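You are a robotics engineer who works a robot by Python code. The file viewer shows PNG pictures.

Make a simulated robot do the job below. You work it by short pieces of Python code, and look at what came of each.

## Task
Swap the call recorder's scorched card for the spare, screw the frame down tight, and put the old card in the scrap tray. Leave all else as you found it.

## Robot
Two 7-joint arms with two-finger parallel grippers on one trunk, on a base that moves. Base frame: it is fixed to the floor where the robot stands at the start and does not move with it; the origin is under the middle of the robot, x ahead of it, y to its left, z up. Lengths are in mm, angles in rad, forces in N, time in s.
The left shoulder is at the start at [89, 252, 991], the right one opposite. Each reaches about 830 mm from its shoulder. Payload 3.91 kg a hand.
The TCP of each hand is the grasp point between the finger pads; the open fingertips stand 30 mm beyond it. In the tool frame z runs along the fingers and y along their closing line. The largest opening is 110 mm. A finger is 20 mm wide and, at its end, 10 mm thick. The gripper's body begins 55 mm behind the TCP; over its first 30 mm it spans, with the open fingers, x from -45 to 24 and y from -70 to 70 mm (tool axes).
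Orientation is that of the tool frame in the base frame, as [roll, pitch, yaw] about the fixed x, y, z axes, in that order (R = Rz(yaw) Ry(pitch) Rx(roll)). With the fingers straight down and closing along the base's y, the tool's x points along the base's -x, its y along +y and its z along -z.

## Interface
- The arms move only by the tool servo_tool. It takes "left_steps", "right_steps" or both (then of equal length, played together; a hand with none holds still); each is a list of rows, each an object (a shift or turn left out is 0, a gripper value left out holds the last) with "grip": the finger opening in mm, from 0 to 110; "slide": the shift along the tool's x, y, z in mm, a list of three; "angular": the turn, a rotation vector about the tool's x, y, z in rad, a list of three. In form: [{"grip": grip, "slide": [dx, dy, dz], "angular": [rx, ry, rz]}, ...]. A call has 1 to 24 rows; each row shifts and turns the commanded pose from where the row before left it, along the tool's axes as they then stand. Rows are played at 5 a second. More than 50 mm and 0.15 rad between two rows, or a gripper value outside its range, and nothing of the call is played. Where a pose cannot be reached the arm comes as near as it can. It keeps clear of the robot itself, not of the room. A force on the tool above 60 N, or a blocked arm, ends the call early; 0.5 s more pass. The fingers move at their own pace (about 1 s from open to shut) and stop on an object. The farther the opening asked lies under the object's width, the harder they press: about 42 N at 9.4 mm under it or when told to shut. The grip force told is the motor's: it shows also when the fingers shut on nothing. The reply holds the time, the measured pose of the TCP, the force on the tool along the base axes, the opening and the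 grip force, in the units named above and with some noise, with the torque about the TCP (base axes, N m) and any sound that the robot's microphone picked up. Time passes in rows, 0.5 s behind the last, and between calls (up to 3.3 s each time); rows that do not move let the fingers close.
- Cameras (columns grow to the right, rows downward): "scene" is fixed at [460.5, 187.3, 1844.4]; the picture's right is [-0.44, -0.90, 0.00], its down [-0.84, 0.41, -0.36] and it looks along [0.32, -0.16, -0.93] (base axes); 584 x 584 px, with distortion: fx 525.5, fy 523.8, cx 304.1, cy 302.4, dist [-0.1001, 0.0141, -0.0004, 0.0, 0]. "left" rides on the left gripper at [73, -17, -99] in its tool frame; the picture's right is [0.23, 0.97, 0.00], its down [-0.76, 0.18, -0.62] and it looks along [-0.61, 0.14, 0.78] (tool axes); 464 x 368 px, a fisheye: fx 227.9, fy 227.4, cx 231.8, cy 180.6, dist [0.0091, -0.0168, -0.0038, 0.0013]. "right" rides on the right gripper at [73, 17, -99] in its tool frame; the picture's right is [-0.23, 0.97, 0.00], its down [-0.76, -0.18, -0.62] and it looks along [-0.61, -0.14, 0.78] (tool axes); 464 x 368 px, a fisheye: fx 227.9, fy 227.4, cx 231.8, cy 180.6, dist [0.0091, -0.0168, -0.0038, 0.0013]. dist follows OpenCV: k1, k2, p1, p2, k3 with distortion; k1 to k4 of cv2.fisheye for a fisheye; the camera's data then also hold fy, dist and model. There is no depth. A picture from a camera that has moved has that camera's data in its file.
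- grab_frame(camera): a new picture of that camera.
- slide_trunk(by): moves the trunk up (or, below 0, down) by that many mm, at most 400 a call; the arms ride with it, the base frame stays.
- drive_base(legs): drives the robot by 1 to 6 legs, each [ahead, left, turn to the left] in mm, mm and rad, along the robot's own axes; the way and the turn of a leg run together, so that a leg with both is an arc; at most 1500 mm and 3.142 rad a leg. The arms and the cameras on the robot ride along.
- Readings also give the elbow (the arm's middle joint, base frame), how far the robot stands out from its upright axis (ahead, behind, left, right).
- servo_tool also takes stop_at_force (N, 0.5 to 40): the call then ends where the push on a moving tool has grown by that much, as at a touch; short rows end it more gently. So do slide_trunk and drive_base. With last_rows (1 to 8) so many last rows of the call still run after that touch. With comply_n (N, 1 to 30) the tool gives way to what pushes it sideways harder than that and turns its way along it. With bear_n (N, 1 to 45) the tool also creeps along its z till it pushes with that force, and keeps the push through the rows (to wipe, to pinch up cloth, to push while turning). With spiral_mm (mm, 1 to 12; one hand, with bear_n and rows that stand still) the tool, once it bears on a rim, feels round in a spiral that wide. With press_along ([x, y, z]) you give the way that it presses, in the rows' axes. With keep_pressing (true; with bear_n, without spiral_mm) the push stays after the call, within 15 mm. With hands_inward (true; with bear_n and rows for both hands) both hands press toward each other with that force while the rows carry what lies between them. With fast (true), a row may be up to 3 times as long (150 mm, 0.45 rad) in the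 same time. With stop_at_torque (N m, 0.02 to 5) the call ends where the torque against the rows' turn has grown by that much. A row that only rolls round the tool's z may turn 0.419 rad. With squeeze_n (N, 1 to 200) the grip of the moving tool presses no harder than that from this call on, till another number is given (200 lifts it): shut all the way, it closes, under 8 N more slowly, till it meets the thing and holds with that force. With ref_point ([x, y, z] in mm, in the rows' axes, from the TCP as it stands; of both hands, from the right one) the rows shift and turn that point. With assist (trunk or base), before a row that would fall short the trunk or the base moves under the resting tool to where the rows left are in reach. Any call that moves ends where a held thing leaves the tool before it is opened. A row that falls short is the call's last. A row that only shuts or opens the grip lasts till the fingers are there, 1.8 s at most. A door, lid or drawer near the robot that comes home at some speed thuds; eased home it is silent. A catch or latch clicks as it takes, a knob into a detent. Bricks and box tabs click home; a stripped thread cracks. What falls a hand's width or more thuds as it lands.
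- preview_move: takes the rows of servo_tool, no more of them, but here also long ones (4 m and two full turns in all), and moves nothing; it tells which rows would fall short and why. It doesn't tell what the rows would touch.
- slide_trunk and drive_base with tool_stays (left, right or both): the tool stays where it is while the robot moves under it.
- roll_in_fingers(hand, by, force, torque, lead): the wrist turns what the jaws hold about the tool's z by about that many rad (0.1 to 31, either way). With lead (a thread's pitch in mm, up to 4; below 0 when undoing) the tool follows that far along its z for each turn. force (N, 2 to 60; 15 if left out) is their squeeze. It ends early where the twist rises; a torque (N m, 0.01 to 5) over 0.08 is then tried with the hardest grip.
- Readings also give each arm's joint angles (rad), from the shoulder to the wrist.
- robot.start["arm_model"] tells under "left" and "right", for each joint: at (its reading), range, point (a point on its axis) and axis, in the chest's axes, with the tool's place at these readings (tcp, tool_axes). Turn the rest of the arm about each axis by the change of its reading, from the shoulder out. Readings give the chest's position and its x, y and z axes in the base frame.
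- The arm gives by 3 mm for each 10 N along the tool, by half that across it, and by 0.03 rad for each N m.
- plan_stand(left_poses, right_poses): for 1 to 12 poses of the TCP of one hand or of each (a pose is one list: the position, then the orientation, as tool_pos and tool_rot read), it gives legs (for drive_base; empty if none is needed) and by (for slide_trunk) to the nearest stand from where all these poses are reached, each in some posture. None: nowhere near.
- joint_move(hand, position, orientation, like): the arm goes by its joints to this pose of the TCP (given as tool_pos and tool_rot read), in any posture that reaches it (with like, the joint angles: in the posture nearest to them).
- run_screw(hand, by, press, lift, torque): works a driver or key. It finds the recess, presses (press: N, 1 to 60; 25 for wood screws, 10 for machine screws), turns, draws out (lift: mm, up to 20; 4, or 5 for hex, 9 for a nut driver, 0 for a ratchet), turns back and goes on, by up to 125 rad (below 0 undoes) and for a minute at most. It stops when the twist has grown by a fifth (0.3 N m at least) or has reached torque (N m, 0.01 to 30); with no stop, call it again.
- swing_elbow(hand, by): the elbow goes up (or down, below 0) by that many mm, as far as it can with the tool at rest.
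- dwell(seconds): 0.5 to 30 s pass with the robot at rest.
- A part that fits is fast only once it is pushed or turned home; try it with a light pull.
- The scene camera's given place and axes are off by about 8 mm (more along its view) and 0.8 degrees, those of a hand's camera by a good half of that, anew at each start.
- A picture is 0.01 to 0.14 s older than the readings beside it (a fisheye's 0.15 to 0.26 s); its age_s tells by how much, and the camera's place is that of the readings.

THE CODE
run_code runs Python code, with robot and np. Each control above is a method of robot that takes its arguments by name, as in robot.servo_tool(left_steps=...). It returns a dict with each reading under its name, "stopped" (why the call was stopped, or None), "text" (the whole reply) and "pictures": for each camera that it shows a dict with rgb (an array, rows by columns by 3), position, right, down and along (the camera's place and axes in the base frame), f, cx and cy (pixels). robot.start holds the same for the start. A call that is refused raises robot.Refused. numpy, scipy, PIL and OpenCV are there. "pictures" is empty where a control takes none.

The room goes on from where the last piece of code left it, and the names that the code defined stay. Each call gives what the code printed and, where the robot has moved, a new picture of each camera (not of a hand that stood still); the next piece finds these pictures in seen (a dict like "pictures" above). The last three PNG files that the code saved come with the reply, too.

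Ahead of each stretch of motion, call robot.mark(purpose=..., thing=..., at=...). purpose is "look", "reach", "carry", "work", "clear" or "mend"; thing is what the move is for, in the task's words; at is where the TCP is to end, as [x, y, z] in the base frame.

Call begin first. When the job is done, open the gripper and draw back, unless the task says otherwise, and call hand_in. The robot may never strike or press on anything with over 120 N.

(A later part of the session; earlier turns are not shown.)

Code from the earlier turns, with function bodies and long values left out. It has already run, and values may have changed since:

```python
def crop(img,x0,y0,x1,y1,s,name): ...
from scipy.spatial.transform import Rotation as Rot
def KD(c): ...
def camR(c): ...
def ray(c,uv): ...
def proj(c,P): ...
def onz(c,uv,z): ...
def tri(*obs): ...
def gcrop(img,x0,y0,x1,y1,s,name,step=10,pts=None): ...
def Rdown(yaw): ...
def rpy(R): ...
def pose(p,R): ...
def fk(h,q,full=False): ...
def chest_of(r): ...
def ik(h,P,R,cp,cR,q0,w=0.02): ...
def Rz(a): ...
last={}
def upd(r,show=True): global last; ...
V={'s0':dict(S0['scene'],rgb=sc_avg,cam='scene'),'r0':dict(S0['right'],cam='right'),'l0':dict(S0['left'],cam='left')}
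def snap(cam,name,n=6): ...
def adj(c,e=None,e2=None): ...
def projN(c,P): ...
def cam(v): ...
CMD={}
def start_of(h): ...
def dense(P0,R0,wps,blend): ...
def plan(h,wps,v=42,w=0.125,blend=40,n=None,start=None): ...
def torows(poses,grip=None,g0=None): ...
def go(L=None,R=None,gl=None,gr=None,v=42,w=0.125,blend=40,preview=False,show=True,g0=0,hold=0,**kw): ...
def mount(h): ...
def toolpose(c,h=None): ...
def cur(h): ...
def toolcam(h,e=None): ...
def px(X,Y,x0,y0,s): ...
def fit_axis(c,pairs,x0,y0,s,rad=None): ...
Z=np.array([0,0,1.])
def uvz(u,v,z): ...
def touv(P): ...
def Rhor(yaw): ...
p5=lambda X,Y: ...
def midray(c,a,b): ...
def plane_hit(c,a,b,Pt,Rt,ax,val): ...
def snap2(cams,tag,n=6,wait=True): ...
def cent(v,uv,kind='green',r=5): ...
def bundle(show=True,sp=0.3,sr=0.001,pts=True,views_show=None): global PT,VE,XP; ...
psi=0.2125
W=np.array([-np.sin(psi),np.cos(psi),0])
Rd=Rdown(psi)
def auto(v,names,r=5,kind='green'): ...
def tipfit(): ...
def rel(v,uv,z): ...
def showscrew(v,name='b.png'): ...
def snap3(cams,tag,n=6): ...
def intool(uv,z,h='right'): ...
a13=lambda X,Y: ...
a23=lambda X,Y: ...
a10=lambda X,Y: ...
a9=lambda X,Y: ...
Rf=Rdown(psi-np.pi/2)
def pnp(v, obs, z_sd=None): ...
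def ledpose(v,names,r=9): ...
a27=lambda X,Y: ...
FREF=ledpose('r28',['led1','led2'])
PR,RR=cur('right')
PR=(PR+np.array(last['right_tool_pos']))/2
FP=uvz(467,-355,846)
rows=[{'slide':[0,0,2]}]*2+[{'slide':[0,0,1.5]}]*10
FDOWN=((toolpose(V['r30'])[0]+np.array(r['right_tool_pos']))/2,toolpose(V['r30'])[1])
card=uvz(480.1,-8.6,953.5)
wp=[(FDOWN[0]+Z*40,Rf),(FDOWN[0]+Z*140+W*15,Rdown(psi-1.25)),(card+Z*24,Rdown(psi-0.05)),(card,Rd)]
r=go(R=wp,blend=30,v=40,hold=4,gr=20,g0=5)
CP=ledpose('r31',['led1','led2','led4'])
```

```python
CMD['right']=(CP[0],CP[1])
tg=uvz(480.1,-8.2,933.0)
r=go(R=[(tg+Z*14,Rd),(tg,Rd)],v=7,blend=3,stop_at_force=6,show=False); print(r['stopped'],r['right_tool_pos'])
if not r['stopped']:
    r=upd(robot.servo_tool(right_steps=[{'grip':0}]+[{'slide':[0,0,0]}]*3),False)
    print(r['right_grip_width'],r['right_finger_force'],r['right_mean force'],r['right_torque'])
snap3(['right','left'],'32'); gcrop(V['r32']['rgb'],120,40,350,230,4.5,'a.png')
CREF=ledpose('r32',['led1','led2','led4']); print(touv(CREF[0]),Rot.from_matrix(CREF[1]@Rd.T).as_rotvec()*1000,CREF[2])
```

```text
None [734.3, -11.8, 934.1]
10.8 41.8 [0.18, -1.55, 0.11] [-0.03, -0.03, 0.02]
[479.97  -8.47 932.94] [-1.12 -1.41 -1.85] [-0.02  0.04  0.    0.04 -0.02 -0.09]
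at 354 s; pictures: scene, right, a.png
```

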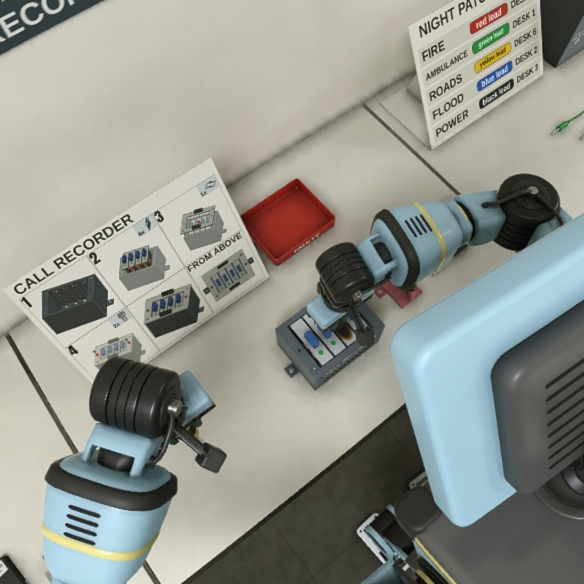

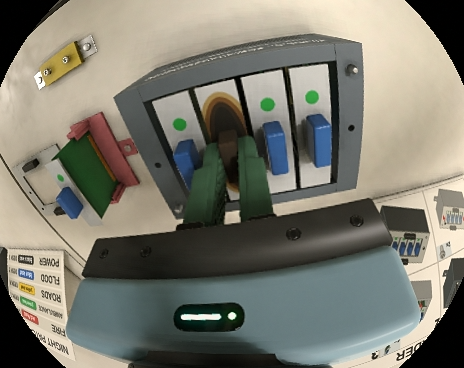

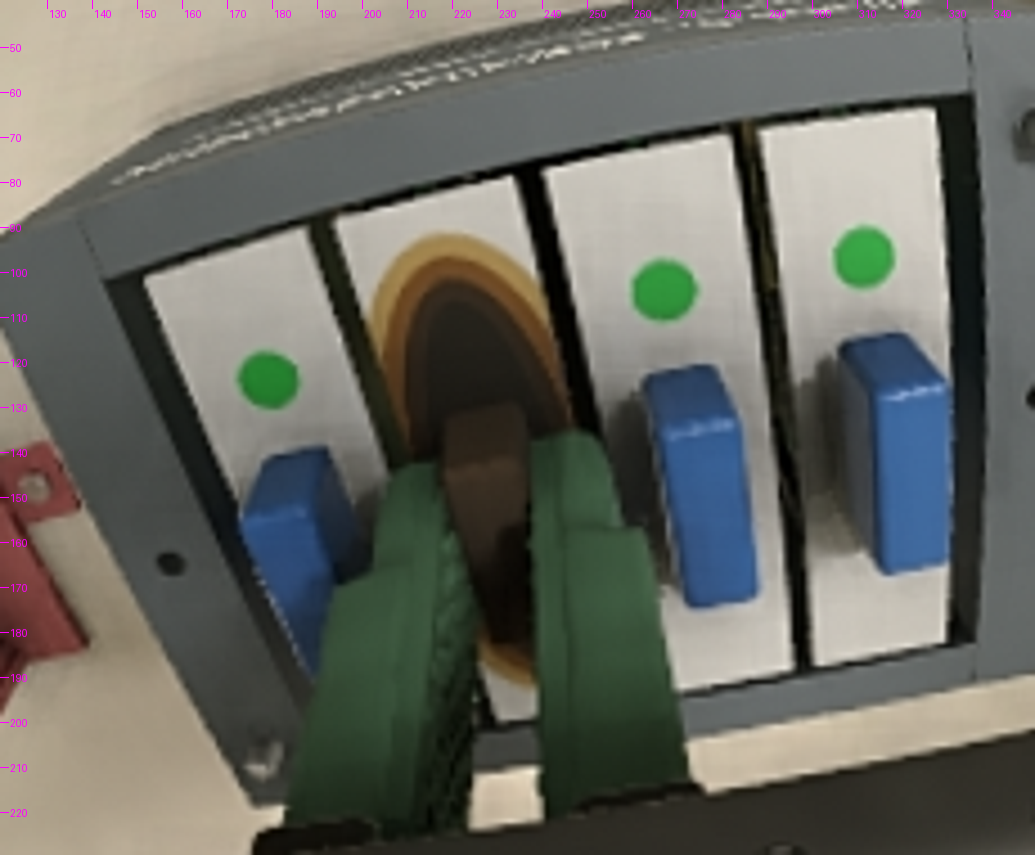

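```python
robot.mark(purpose='work',thing='scorched card',at=[float(x) for x in uvz(480,-8.4,1045)])
rows=[{'slide':[0,0,-z]} for z in (2,2,3,3,4,4,5)]
r=upd(robot.servo_tool(right_steps=rows,stop_at_force=40),False); print(r['stopped'],r['right_tool_pos'],r['right_wrist_force'],r['right_torque'],r['right_grip_width'],[l for l in r['text'].split('\n') if l.split(':')[0] not in robot.start])
if not r['stopped'] and abs(r['right_wrist_force'][2])<10:
    rows=[{'slide':[0,0,-z]} for z in (8,12,15,15,15,15,10)]+[{'slide':[0,0,0]}]*3
    r=upd(robot.servo_tool(right_steps=rows),False); print(r['stopped'],r['right_tool_pos'],r['right_wrist_force'],r['right_torque'],r['right_grip_width'])
snap3(['right','left'],'33'); gcrop(V['r33']['rgb'],120,20,350,230,4.5,'a.png'); gcrop(V['l33']['rgb'],0,30,170,210,6,'b.png')
```

```text
None [735.3, -11.0, 955.5] [0.4, -1.2, -0.8] [-0.05, 0.03, 0.0] 10.8 ["right joints allow a turn about the tool's z of: [4.887, -1.222]", 'heard: pop']
None [735.3, -11.4, 1046.6] [0.3, 0.0, -0.6] [0.01, 0.01, -0.01] 10.8
at 358 s; pictures: scene, right, a.png, b.png
```

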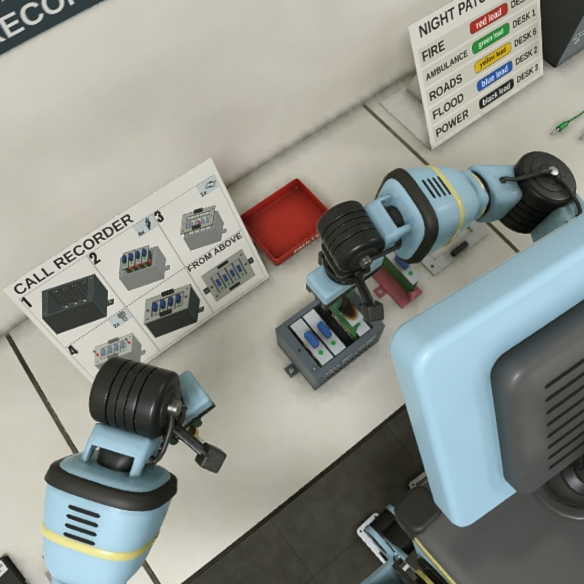

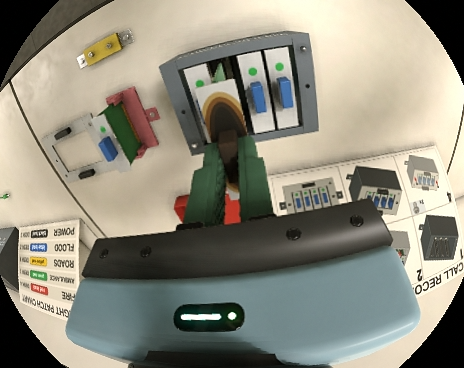

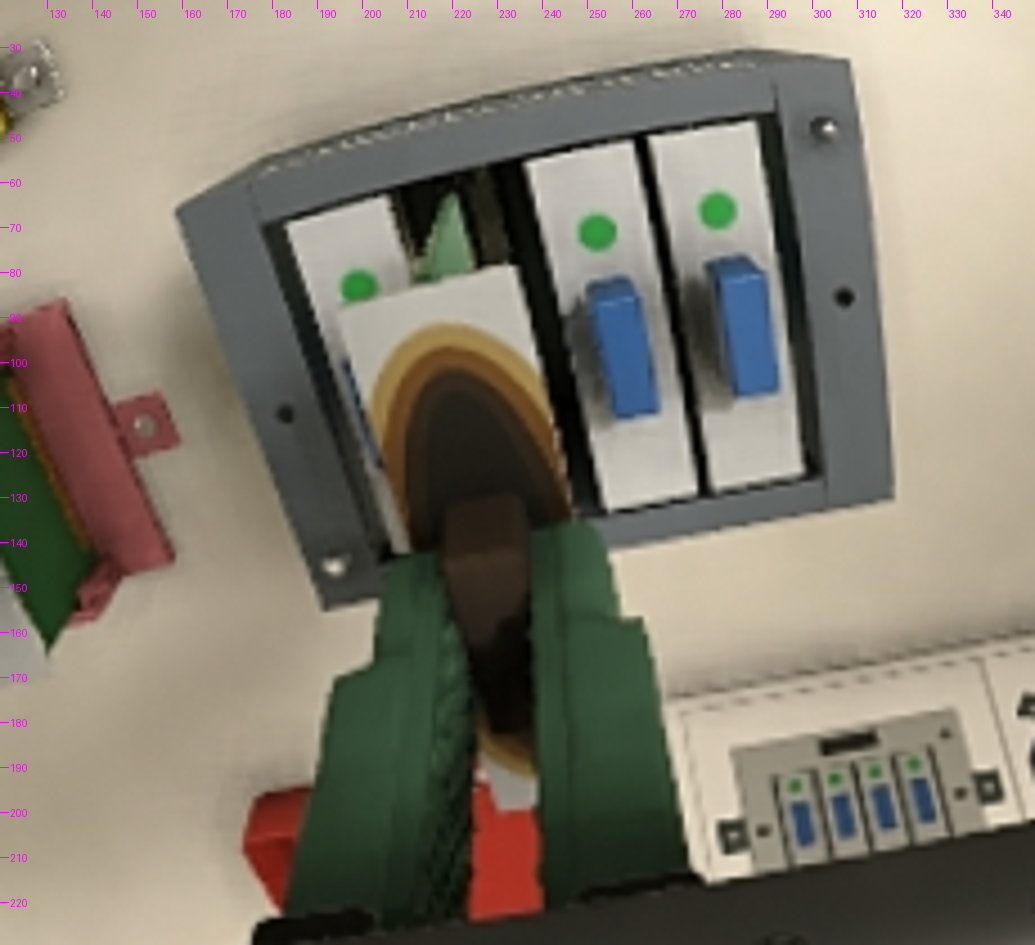

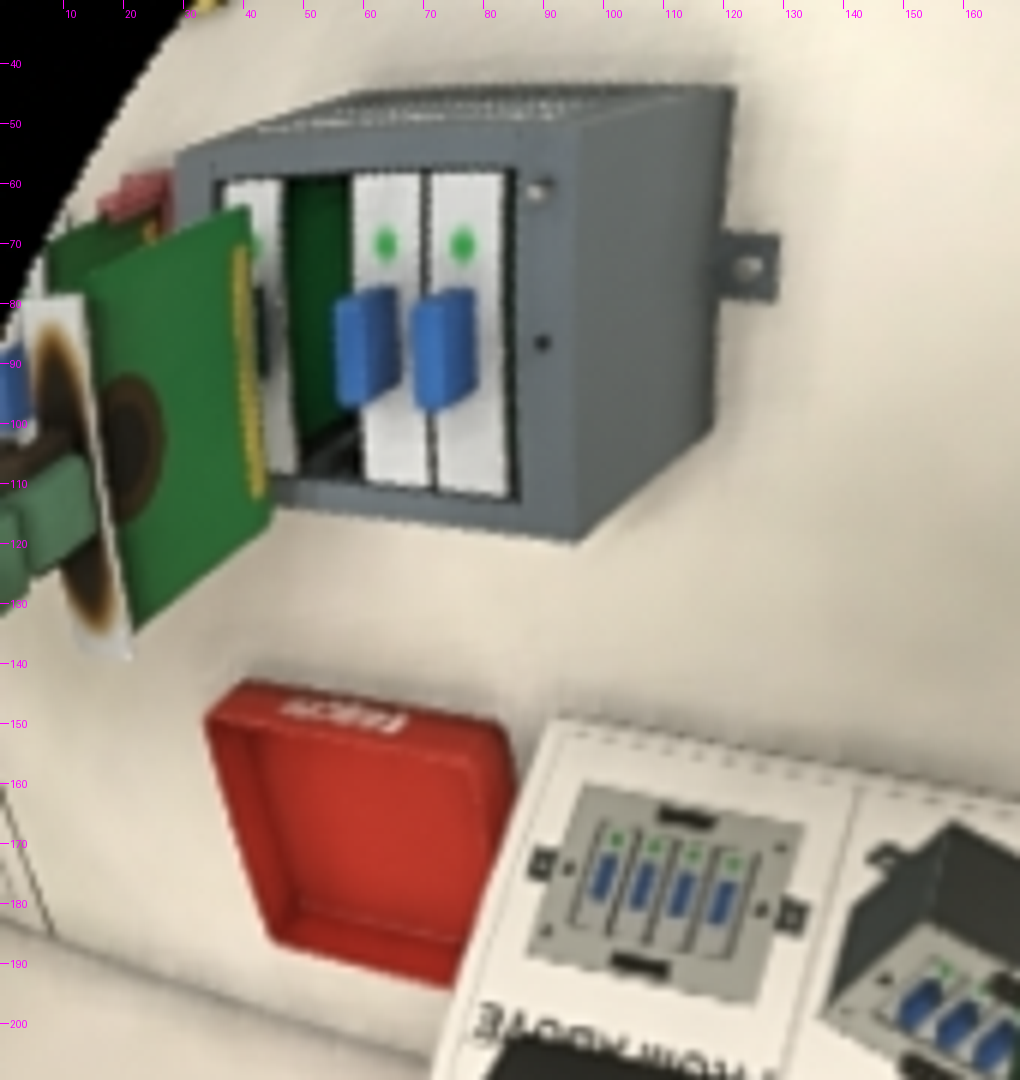

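```python
CP=ledpose('r33',['led1','led2']); print(touv(CP[0]))
LP=ledpose('l33',['led1','led2'],4); c=cam('l33')
def onplane(c,uv,P,n):
    o,d=ray(c,uv); return o+d*((P-o)@n)/(d@n)
a33=lambda X,Y:px(X,Y,0,30,6)
for n,q in dict(bf=(248,206),bb=(273,523),tb=(135,633)).items():
    X=onplane(c,a33(*q),CP[0]+W*1,W); print(n,touv(X),CP[1].T@(X-CP[0]))
gcrop(V['l10']['rgb'],320,50,430,170,8,'a.png'); gcrop(V['r29']['rgb'],385,70,464,200,8,'b.png'); gcrop(V['l11']['rgb'],80,135,180,225,9,'c.png')
```

```text
[ 479.74   -7.96 1045.79]
bf [431.8   -6.96 932.94] [ 48.02   0.6  112.82]
bb [529.6   -6.96 932.7 ] [-49.78   0.84 113.13]
tb [529.74  -6.96 999.06] [-49.97   1.01  46.76]
at 358 s; pictures: a.png, b.png, c.png
```

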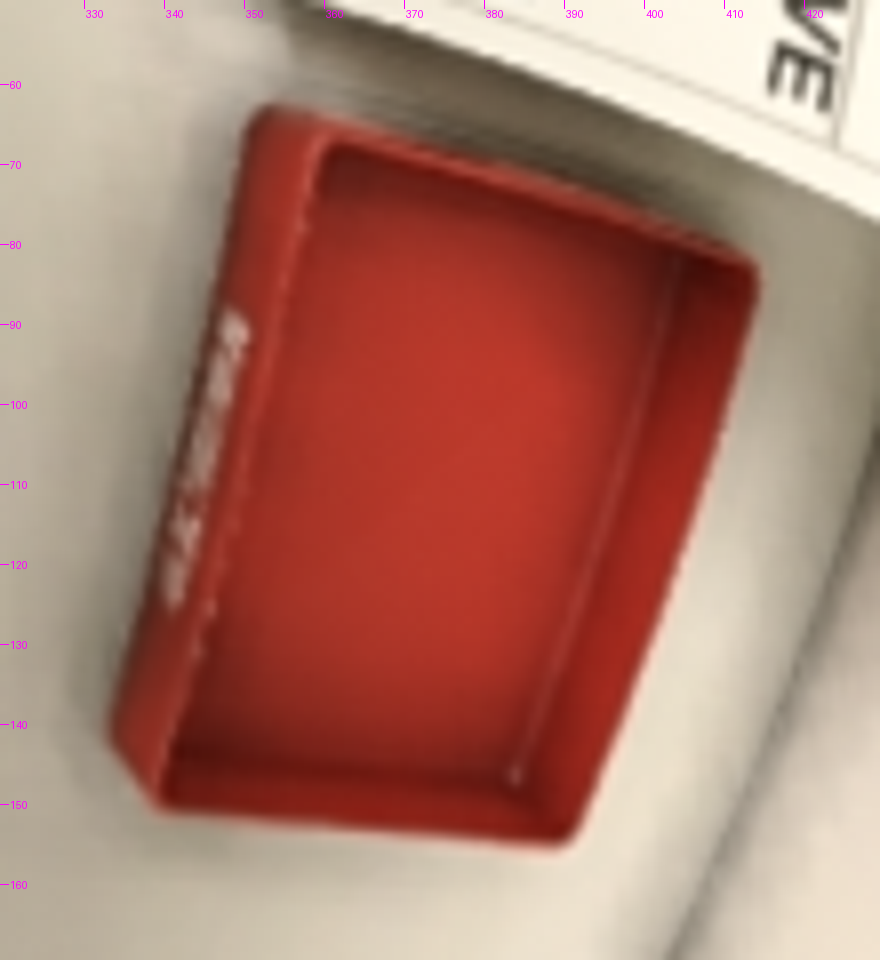

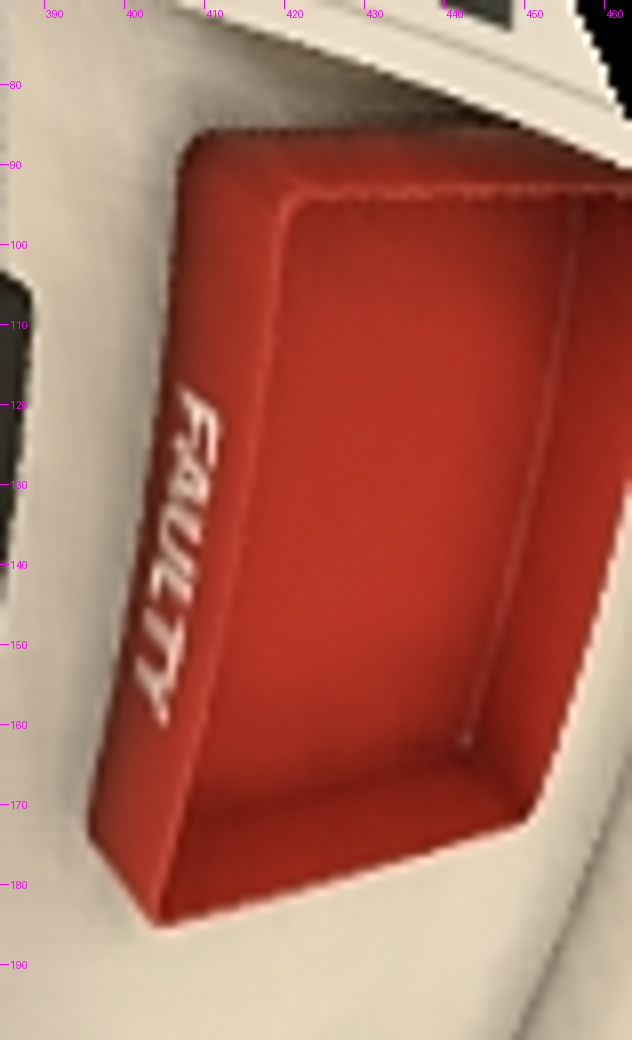

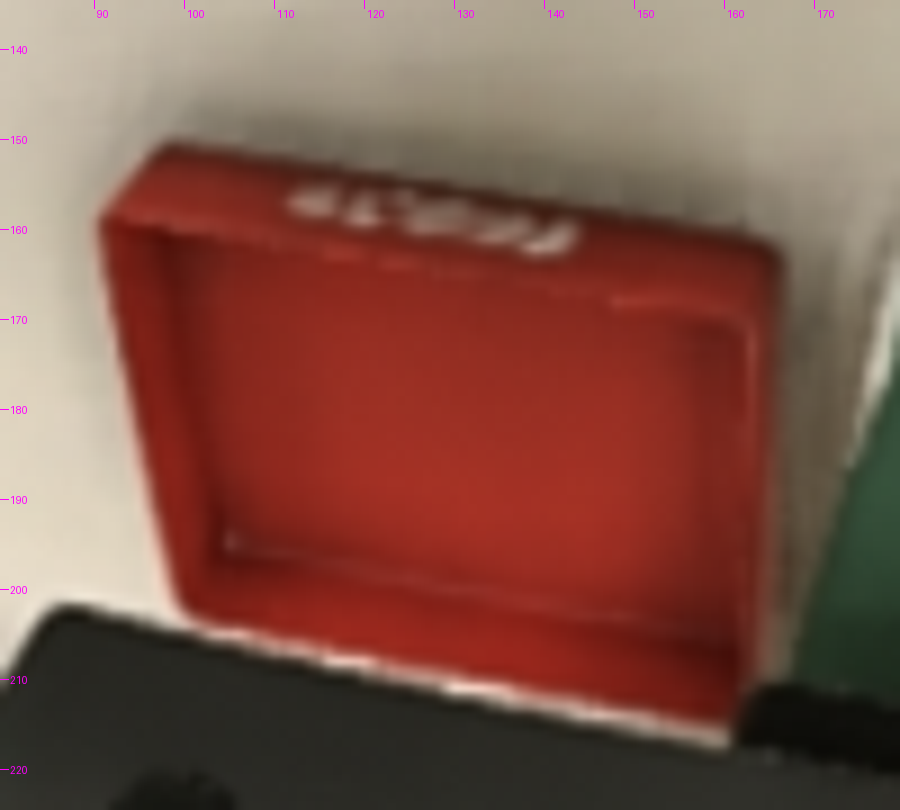

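```python
ledpose('r29',['led1','led2'],7)
A=lambda X,Y:(cam('l10'),px(X,Y,320,50,8)); B=lambda X,Y:(cam('r29'),px(X,Y,385,70,8)); C=lambda X,Y:(cam('l11'),px(X,Y,80,135,9)); Sx=lambda X,Y:(cam('s0'),px(X,Y,230,140,5))
for n,o in dict(rimFR=[A(156,812),B(153,932),C(95,216),Sx(529,385)],rimBR=[A(570,853),B(530,824),C(183,619),Sx(335,187)],rimFL=[A(315,128),B(285,186),C(757,312)],rimBL=[A(765,266),C(748,735)],floorBR=[A(515,775),B(466,742),C(230,545),Sx(333,236)]).items():
    X,e=tri(*o); print(n,touv(X),np.abs(e).max())
for n,o in dict(sheetBR=[(cam('s0'),(269,277)),(cam('l33'),a33(551,720))],sheetTR=[(cam('s0'),(211,158)),(cam('l1'),px(5,660,120,100,6))]).items(): print(n,touv(tri(*o)[0]))
```

```text
rimFR [ 687.2  -181.59  834.68] 0.2
rimBR [ 822.23 -179.33  834.74] 0.5
rimFL [682.97 -14.18 832.79] 1.0
rimBL [818.53 -11.85 835.78] 0.1
floorBR [ 816.13 -172.9   808.24] 0.3
sheetBR [669.63  15.77 812.53]
sheetTR [ 859.74   -1.45 1013.32]
at 358 s; pictures: none, as the robot has not moved
```

```python
ty=psi+0.022; Ut=np.array([np.cos(ty),np.sin(ty),0]); Wt=np.array([-np.sin(ty),np.cos(ty),0])
def Rtilt(th):
    z=Ut*np.sin(th)-Z*np.cos(th); return np.array([Wt,np.cross(z,Wt),z]).T
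th=np.radians(56); Rt_=Rtilt(th); edge=uvz(805,-105,803.5)
Pt_=edge-Rt_@[0,0,113]; print(touv(Pt_))
CMD['right']=(CP[0],CP[1])
mid=uvz(600,-95,1030)
wp=[(mid,Rot.from_rotvec(Rot.from_matrix(Rt_@Rd.T).as_rotvec()*0.55).as_matrix()@Rd),(Pt_+Z*60-Ut*5,Rt_),(Pt_+Z*12,Rt_)]
KP={'card':[[x,0,z] for x in(-49,49) for z in(33,113)],'body':[[x,y,z] for x in(-45,24) for y in(-70,70) for z in(-55,-85)],'cam':[[95,17,-99],[73,40,-90],[73,-5,-90]]}
for P_,R_ in plan('right',wp,blend=30):
    s=''
    for k,p in KP.items():
        X=np.array([touv(P_+R_@q) for q in p]); s+=' %s u%4.0f..%4.0f v%5.0f..%4.0f zmin%5.0f |'%(k,X[:,0].min(),X[:,0].max(),X[:,1].min(),X[:,1].max(),X[:,2].min())
    print(s)
go(R=wp,blend=30,preview=True)
```

```text
[ 711.34 -107.06  866.69]
 card u 431.. 529 v   -8..  -8 zmin  933 | body u 456.. 525 v  -78..  62 zmin 1101 | cam u 385.. 407 v  -13..  32 zmin 1136 |
 card u 438.. 537 v  -14..  -8 zmin  931 | body u 457.. 532 v  -86..  57 zmin 1098 | cam u 389.. 413 v  -16..  29 zmin 1133 |
 card u 451.. 554 v  -25..  -8 zmin  928 | body u 460.. 547 v -101..  48 zmin 1092 | cam u 399.. 424 v  -23..  22 zmin 1128 |
 card u 470.. 575 v  -39..  -9 zmin  925 | body u 464.. 564 v -119..  35 zmin 1084 | cam u 412.. 439 v  -30..  13 zmin 1122 |
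 card u 488.. 595 v  -54.. -11 zmin  923 | body u 469.. 580 v -135..  23 zmin 1076 | cam u 425.. 454 v  -37..   5 zmin 1116 |
 card u 508.. 616 v  -69.. -14 zmin  922 | body u 474.. 595 v -150..   9 zmin 1068 | cam u 439.. 470 v  -43..  -3 zmin 1110 |
 card u 528.. 635 v  -83.. -18 zmin  922 | body u 480.. 609 v -163..  -4 zmin 1059 | cam u 454.. 486 v  -49.. -11 zmin 1104 |
 card u 548.. 655 v  -98.. -23 zmin  922 | body u 487.. 622 v -174.. -18 zmin 1051 | cam u 470.. 502 v  -54.. -19 zmin 1098 |
 card u 569.. 674 v -112.. -28 zmin  922 | body u 495.. 634 v -183.. -32 zmin 1041 | cam u 486.. 518 v  -58.. -27 zmin 1091 |
 card u 590.. 693 v -123.. -32 zmin  919 | body u 504.. 645 v -188.. -43 zmin 1027 | cam u 504.. 535 v  -60.. -31 zmin 1081 |
 card u 613.. 712 v -131.. -34 zmin  912 | body u 515.. 655 v -188.. -51 zmin 1009 | cam u 522.. 553 v  -58.. -30 zmin 1065 |
 card u 635.. 730 v -136.. -36 zmin  902 | body u 527.. 665 v -185.. -57 zmin  987 | cam u 542.. 572 v  -53.. -26 zmin 1047 |
 card u 658.. 747 v -141.. -38 zmin  892 | body u 541.. 674 v -180.. -63 zmin  966 | cam u 562.. 590 v  -49.. -22 zmin 1029 |
 card u 681.. 764 v -146.. -42 zmin  883 | body u 556.. 683 v -174.. -69 zmin  945 | cam u 581.. 609 v  -45.. -19 zmin 1012 |
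 card u 703.. 781 v -150.. -47 zmin  875 | body u 572.. 691 v -166.. -75 zmin  925 | cam u 600.. 627 v  -41.. -17 zmin  995 |
 card u 726.. 797 v -154.. -54 zmin  861 | body u 591.. 699 v -158.. -81 zmin  900 | cam u 621.. 647 v  -37.. -14 zmin  973 |
 card u 736.. 804 v -155.. -56 zmin  832 | body u 600.. 704 v -154.. -83 zmin  868 | cam u 631.. 656 v  -36.. -14 zmin  941 |
 card u 738.. 806 v -155.. -56 zmin  816 | body u 601.. 706 v -154.. -83 zmin  851 | cam u 632.. 658 v  -36.. -14 zmin  925 |
17 rows; every row is in reach
at 358 s; pictures: scene
```

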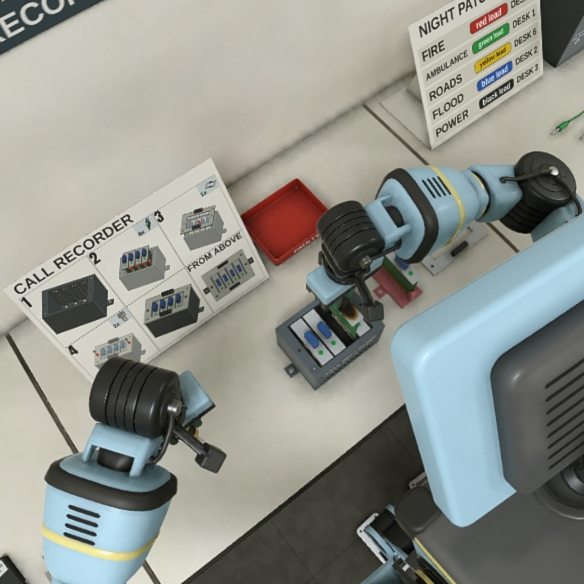

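```python
mid=uvz(600,-95,1062)
wp=[(mid,Rot.from_rotvec(Rot.from_matrix(Rt_@Rd.T).as_rotvec()*0.55).as_matrix()@Rd),(Pt_+Z*65-Ut*8,Rt_),(Pt_+Z*18-Ut*3,Rt_)]
robot.mark(purpose='carry',thing='scorched card',at=[float(x) for x in Pt_])
r=go(R=wp,blend=30,hold=3)
snap3(['right','left','scene'],'34'); gcrop(V['r34']['rgb'],120,0,400,240,3.8,'a.png'); gcrop(V['l34']['rgb'],0,90,120,210,8,'b.png')
```

```text
right n 20 pos [979.9  -57.88 884.59] err [ 1.1   2.64 -0.1 ] rot err mrad [1.05 3.97 4.81] F [-0.2, -0.5, -0.5] T [-0.01, 0.01, 0.01] grip 10.8 42.1 q [1.592, 0.365, -1.435, 1.34, -2.855, 0.993, -0.298]
stopped: None | t 362.0 | extra: ['left_mean force: [-0.24, 0.09, -0.82]', 'right_mean force: [0.11, 0.2, -0.58]', "right joints allow a turn about the tool's z of: [3.316, -3.491]"]
at 362 s; pictures: scene, right, a.png, b.png
```

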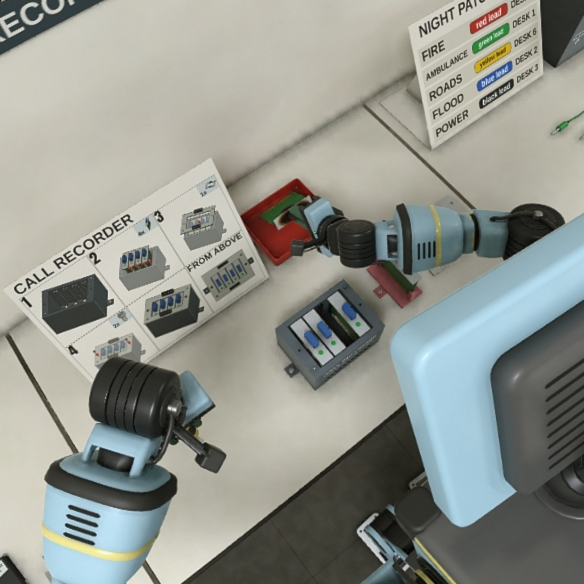

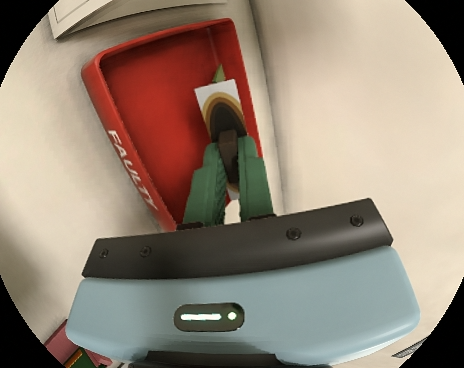

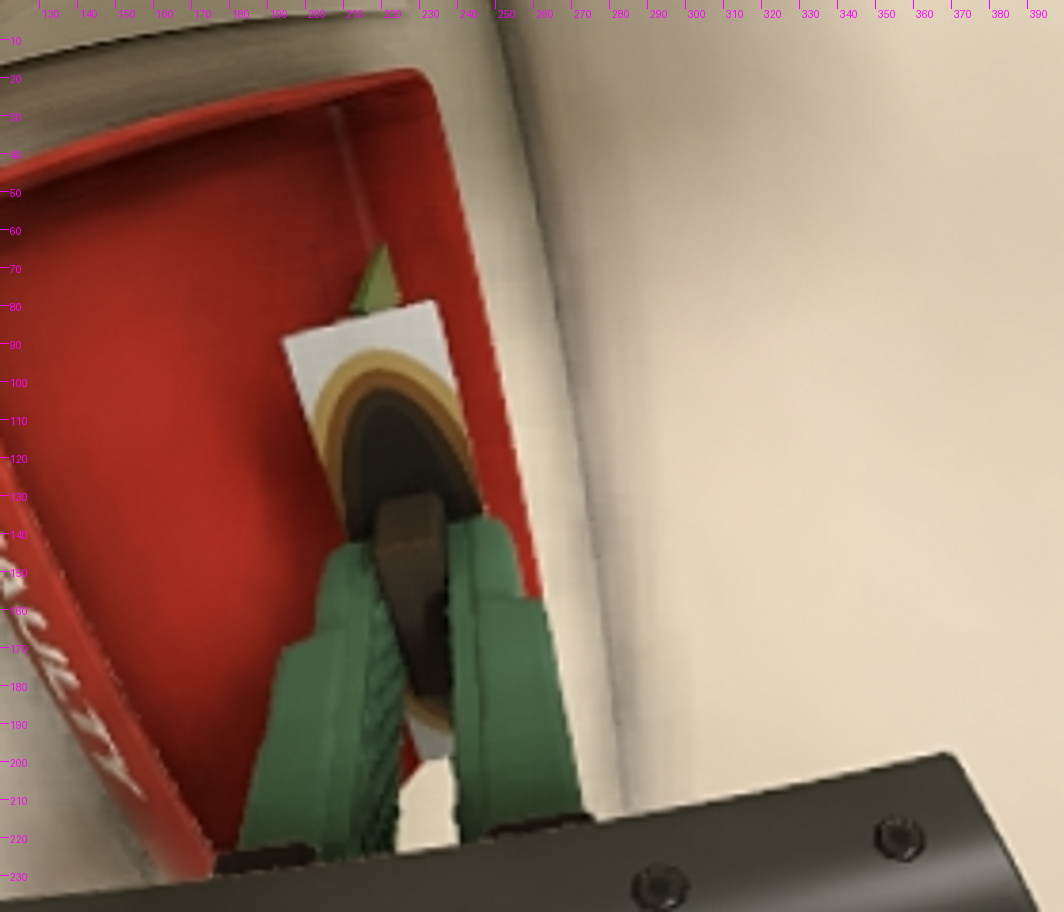

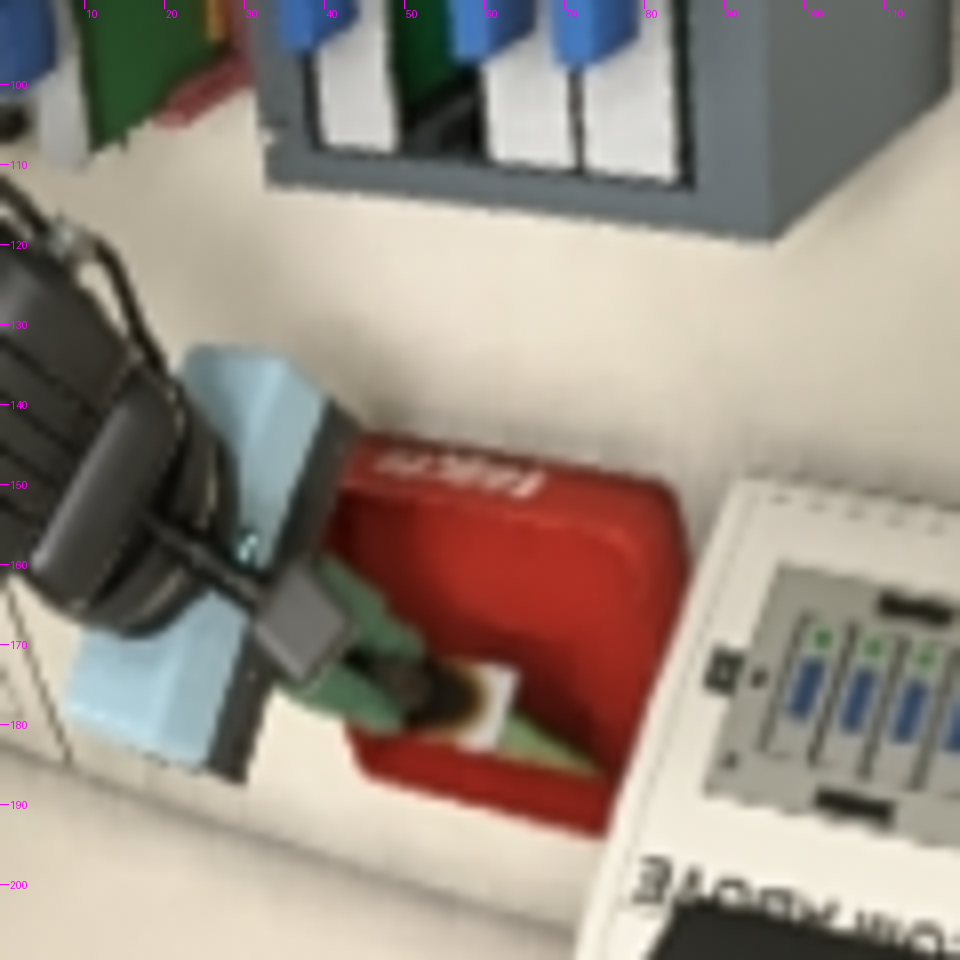

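```python
c=adj(V['r34']); a34=lambda X,Y:px(X,Y,120,0,3.8); PR,RR=toolpose(V['r34'])
print('far rim',touv(onz(c,a34(478,280),835)),touv(onz(c,a34(530,530),835)),'near rim',touv(onz(c,a34(100,650),835)),'edge',touv(PR+RR@[49,0,113]),touv(PR+RR@[-49,0,113]))
dn=RR.T@(-Z); fw=RR.T@Ut
rows=[{'slide':[float(x) for x in dn*4+fw*0.7]}]*3+[{'slide':[float(x) for x in dn*1.5]}]*10
r=upd(robot.servo_tool(right_steps=rows,stop_at_force=2.5),False); print(r['stopped'],r['right_tool_pos'],r['right_wrist_force'],r['right_torque'])
snap2(['right','left'],'35'); PR,RR=toolpose(V['r35']); print('edge',touv(PR+RR@[49,0,113]),touv(PR+RR@[-49,0,113]),last['right_mean force'])
```

```text
far rim [818.94 -69.65 835.  ] [ 820.05 -145.43  835.  ] near rim [685.08 -93.54 835.  ] edge [802.07 -53.16 821.16] [ 804.7  -151.13  820.96]
stopped in row 9 (right hand): the force on the tool changed by as much as was asked; the commanded pose now lies on the row's line, as far along as the tool got [982.1, -59.0, 869.0] [0.2, 0.8, 1.6] [-0.03, -0.11, 0.01]
edge [805.22 -54.52 804.9 ] [ 807.88 -152.48  804.84] [-0.15, -0.26, 0.85]
at 365 s; pictures: scene, right
```

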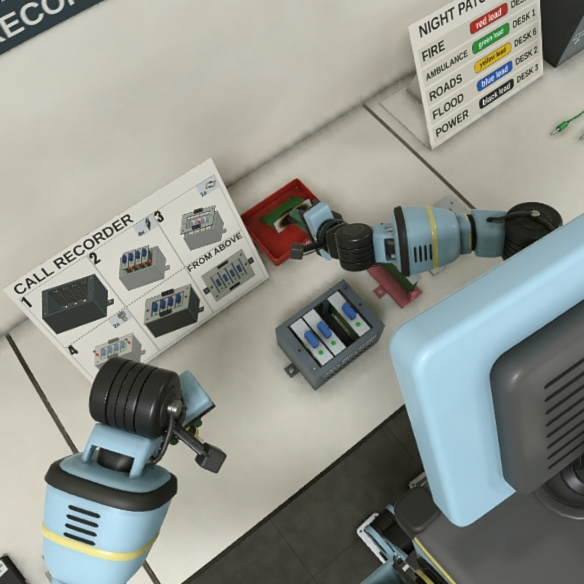

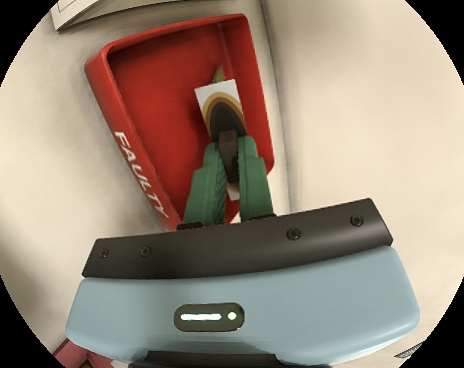

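```python
PR=(toolpose(V['r35'])[0]+np.array(last['right_tool_pos']))/2; RR=toolpose(V['r35'])[1]; CMD['right']=(PR,RR)
spare=uvz(499.9,-194.6,941.)
half=Rot.from_rotvec(Rot.from_matrix(Rt_@Rd.T).as_rotvec()*0.5).as_matrix()@Rd
wp=[(PR-RR[:,2]*55,RR),(uvz(590,-150,975),half),(spare+Z*24,Rd),(spare,Rd)]
for P_,R_ in plan('right',wp,blend=20,v=46):
    X=np.array([touv(P_+R_@q) for q in KP['body']]); print(touv(P_+R_@[0,0,30]),'body u%4.0f zmin%5.0f'%(X[:,0].min(),X[:,2].min()))
go(R=wp,blend=20,v=46,preview=True)
robot.mark(purpose='clear',thing='scorched card',at=[float(x) for x in wp[0][0]])
r=upd(robot.servo_tool(right_steps=[{'grip':32}]),False); print(r['right_wrist_force'],r['right_grip_width'])
CMD['right']=(PR,RR)
snap3(['right'],'36'); gcrop(V['r36']['rgb'],120,0,400,240,3.8,'a.png')
```

```text
[ 737.24 -105.52  851.77] body u 602 zmin  841
[ 722.9  -105.92  861.43] body u 588 zmin  851
[ 694.68 -107.59  880.71] body u 559 zmin  871
[ 677.87 -112.05  893.24] body u 542 zmin  889
[ 666.43 -116.52  902.02] body u 531 zmin  903
[ 654.85 -121.19  910.8 ] body u 522 zmin  918
[ 643.12 -126.06  919.6 ] body u 514 zmin  933
[ 631.27 -131.13  928.45] body u 507 zmin  948
[ 619.31 -136.43  937.35] body u 502 zmin  964
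[ 606.92 -142.01  943.95] body u 497 zmin  978
[ 593.82 -147.9   946.36] body u 492 zmin  988
[ 580.14 -154.09  945.25] body u 488 zmin  994
[ 566.3  -160.53  943.17] body u 485 zmin  999
[ 552.49 -167.18  941.21] body u 482 zmin 1004
[ 538.72 -174.03  939.39] body u 480 zmin 1008
[ 525.03 -181.07  937.72] body u 478 zmin 1013
[ 511.45 -188.29  935.55] body u 477 zmin 1016
[ 500.66 -194.18  928.07] body u 476 zmin 1013
[ 499.9 -194.6  911. ] body u 476 zmin  996
18 rows; every row is in reach
[0.8, 0.1, -0.4] 32.1
at 365 s; pictures: scene, right, a.png
```

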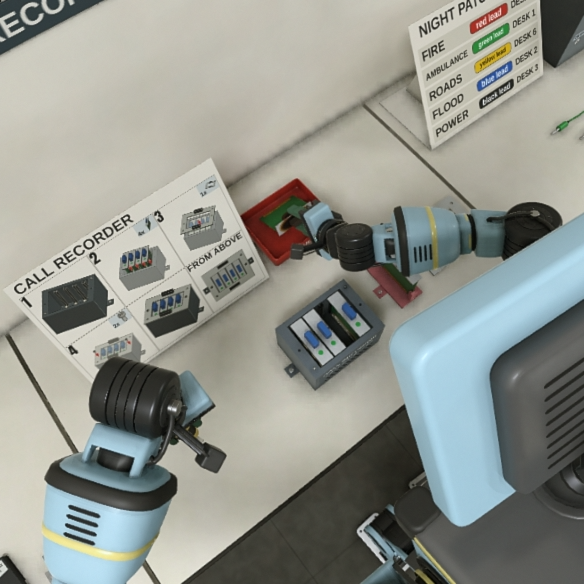

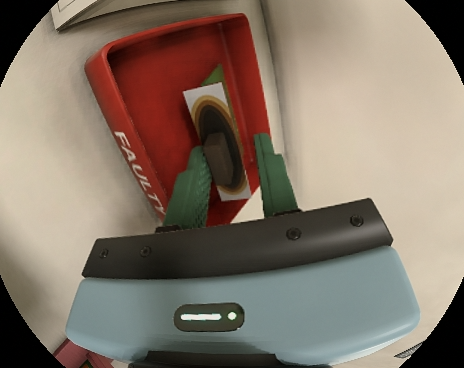

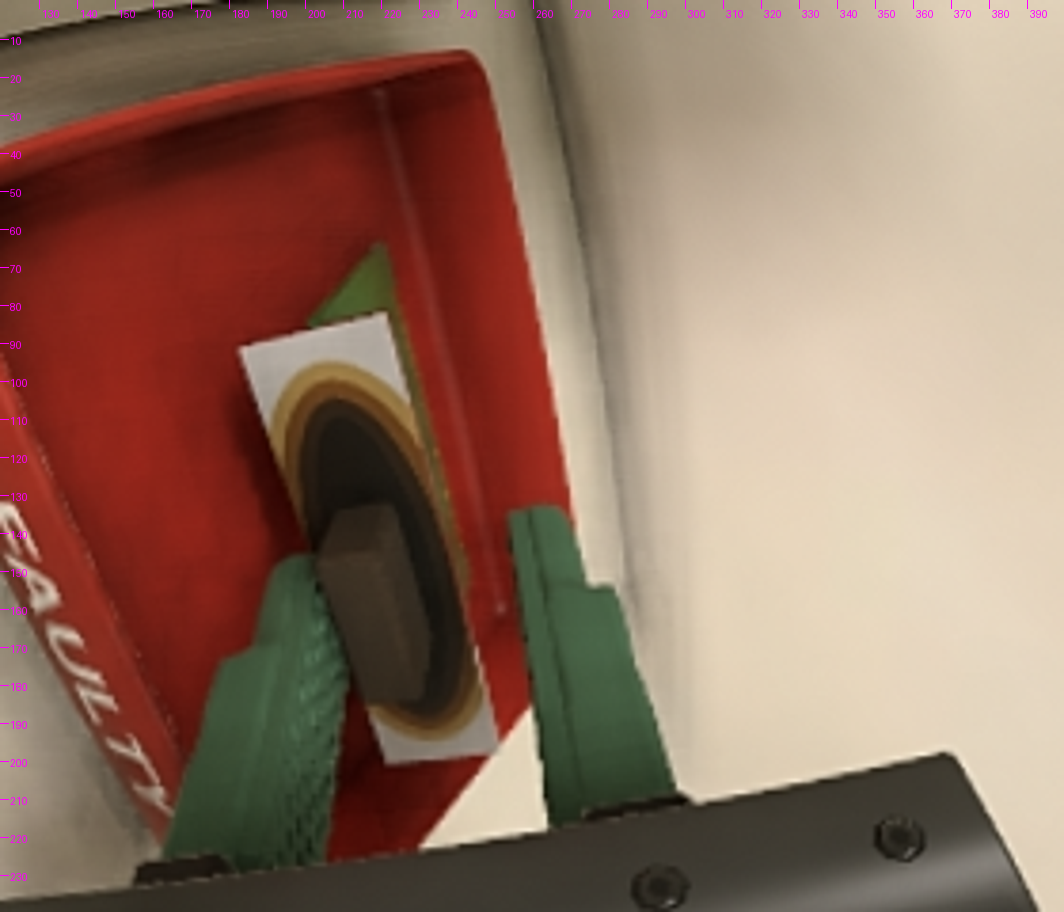

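```python
mix=lambda t:Rot.from_rotvec(Rot.from_matrix(Rt_@Rd.T).as_rotvec()*t).as_matrix()@Rd
wp=[(PR-RR[:,2]*38,RR),(uvz(650,-130,965),mix(0.68)),(spare+Z*26,Rd),(spare,Rd)]
KP['body']=[[x,y,z] for x in(-45,24) for y in(-70,70) for z in(-55,-120)]
for P_,R_ in plan('right',wp,blend=14,v=46):
    X=np.array([touv(P_+R_@q) for q in KP['body']]); k=X[:,2]<912; print(touv(P_+R_@[0,0,30]),'low body umin',X[k,0].min().round() if k.any() else None)
robot.mark(purpose='reach',thing='spare card',at=[float(x) for x in uvz(499.9,-194.6,920)])
r=go(R=wp,blend=14,v=46,hold=4,gr=24,g0=6)
snap3(['right','left','scene'],'37'); gcrop(V['r37']['rgb'],140,30,340,230,5,'a.png'); gcrop(V['s37']['rgb'],230,165,350,275,8,'b.png')
```

```text
[ 737.24 -105.52  851.77] low body umin 573.0
[ 722.19 -105.94  861.9 ] low body umin 558.0
[ 701.7  -108.33  881.15] low body umin 538.0
[ 693.55 -112.01  896.38] low body umin 581.0
[ 685.45 -115.87  911.44] low body umin None
[ 677.19 -119.95  926.52] low body umin None
[ 667.18 -124.54  938.64] low body umin None
[ 651.9  -130.32  941.08] low body umin None
[ 634.67 -136.68  940.13] low body umin None
[ 617.37 -143.29  939.27] low body umin None
[ 600.04 -150.15  938.52] low body umin None
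[ 582.7  -157.25  937.9 ] low body umin None
[ 565.38 -164.6   937.42] low body umin None
[ 548.11 -172.16  937.08] low body umin None
[ 530.92 -179.94  936.9 ] low body umin None
[ 513.84 -187.91  936.88] low body umin None
[ 500.36 -194.37  929.11] low body umin None
[ 499.9 -194.6  911. ] low body umin None
right n 21 pos [ 791.36 -189.64  939.51] err [-2.13  0.35 -1.49] rot err mrad [ 3.26  5.2  -3.79] F [-0.3, -0.6, 0.1] T [-0.02, 0.0, -0.01] grip 23.7 0.0 q [2.046, 0.717, -1.702, 1.805, -1.56, 1.461, -2.059]
stopped: None | t 369.6 | extra: ['left_mean force: [-0.07, 0.03, -1.21]', 'right_mean force: [0.08, -0.08, -0.08]', "right joints allow a turn about the tool's z of: [5.061, -0.873]"]
at 370 s; pictures: scene, right, a.png, b.png
```

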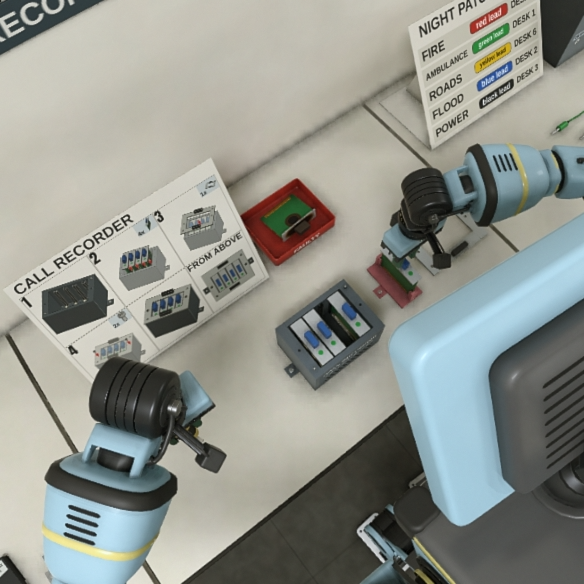

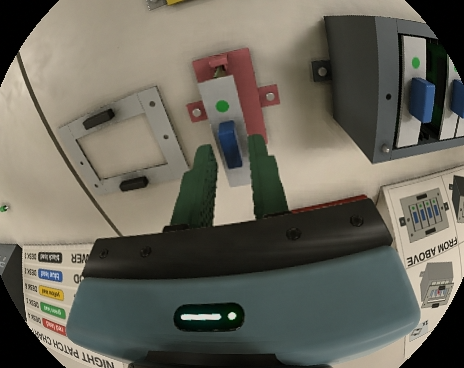

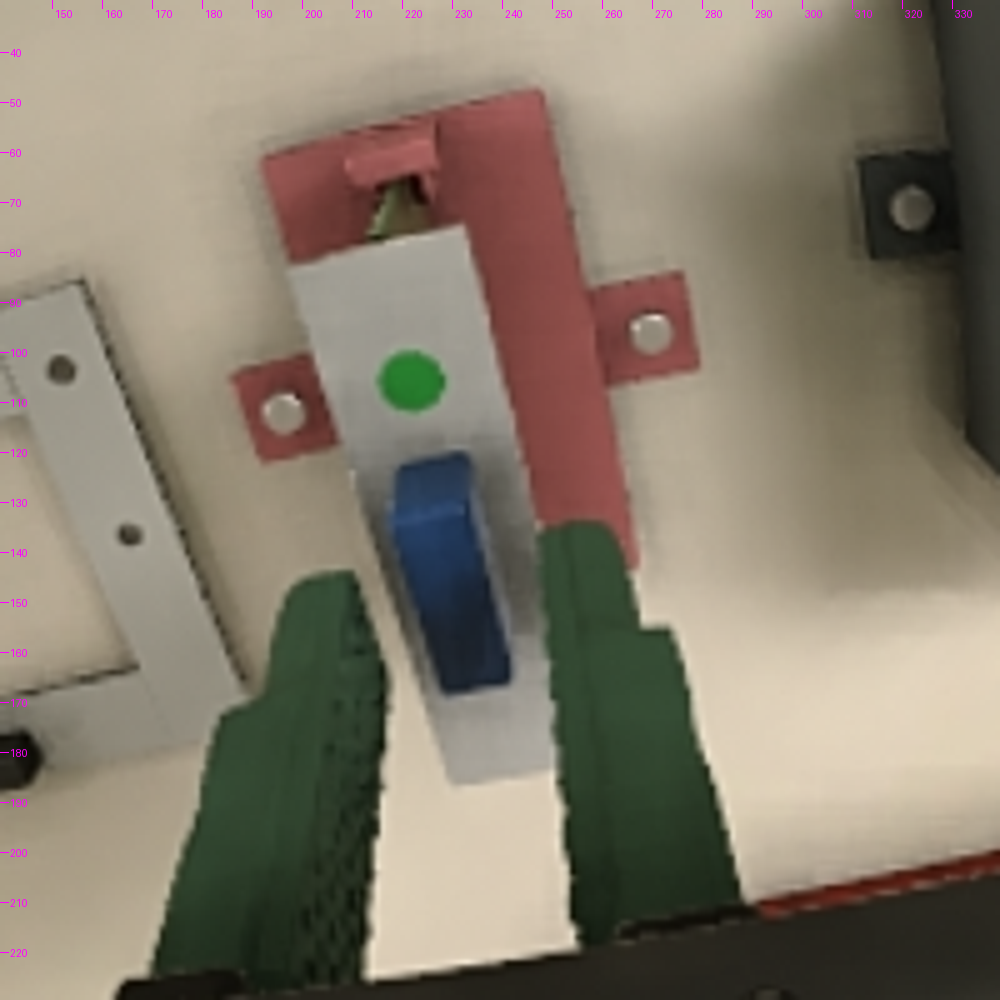

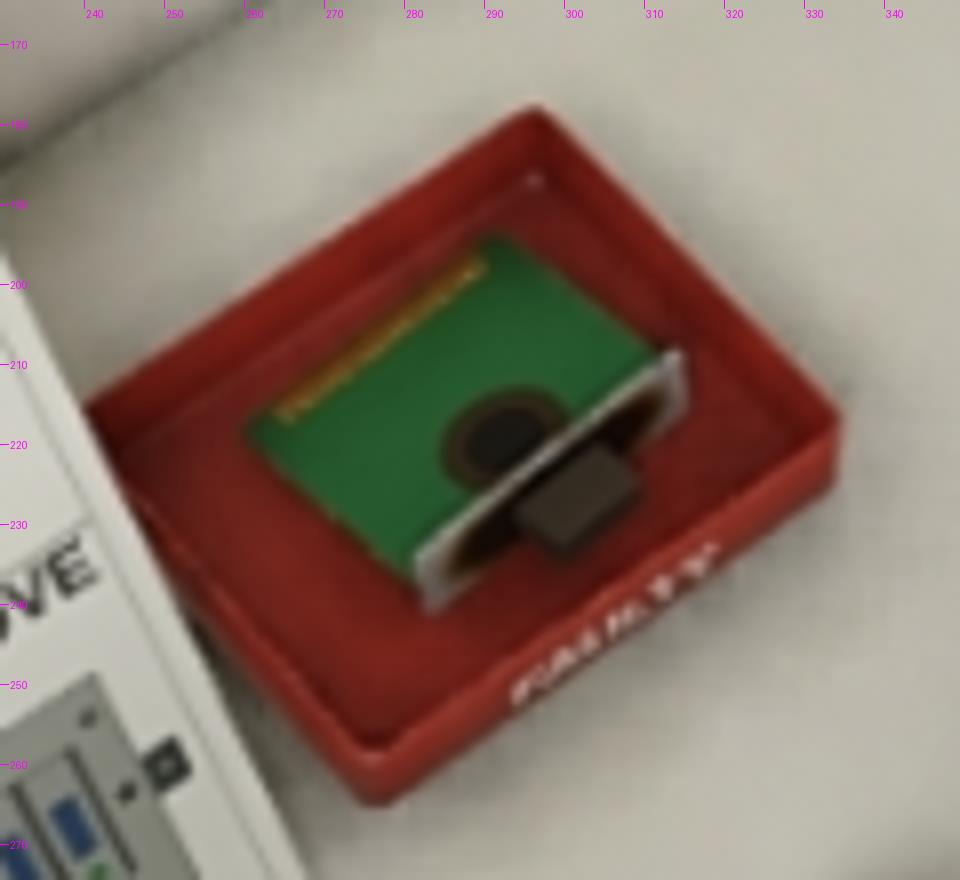

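```python
SP=ledpose('r37',['ledspare','led4']); print(touv(SP[0]),Rot.from_matrix(SP[1]@Rd.T).as_rotvec()*1000,SP[2])
c=cam('r37'); a37=lambda X,Y:px(X,Y,140,30,5)
pl=[touv(onz(c,a37(*q),886.8)) for q in [(286,266),(467,224),(452,786)]]; print(pl)
c2=cam('r32'); print([touv(onz(c2,px(*q,120,40,4.5),900.1)) for q in [(331,217),(516,174),(497,722)]])
CMD['right']=(SP[0],SP[1])
tg=uvz(499.8,-194.7,919.7)
r=go(R=[(tg+Z*12,Rd),(tg,Rd)],v=7,blend=3,stop_at_force=6,show=False); print(r['stopped'],r['right_tool_pos'])
if not r['stopped']:
    r=upd(robot.servo_tool(right_steps=[{'grip':0}]+[{'slide':[0,0,0]}]*3),False)
    print(r['right_grip_width'],r['right_finger_force'],r['right_mean force'],r['right_torque'])
snap3(['right'],'38'); gcrop(V['r38']['rgb'],120,40,350,230,4.5,'a.png')
```

```text
[ 498.55 -193.79  939.01] [ 3.21  5.1  -3.8 ] [ 0.02  0.01 -0.03  0.01]
[array([ 450.7 , -207.55,  886.8 ]), array([ 451.21, -181.49,  886.8 ]), array([ 548.41, -207.64,  886.8 ])]
[array([431.03, -21.61, 900.1 ]), array([431.47,   4.61, 900.1 ]), array([528.89, -21.92, 900.1 ])]
None [793.7, -189.8, 921.7]
10.9 42.3 [-0.08, 0.09, 0.06] [0.03, 0.0, 0.02]
at 372 s; pictures: scene, right, a.png
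```

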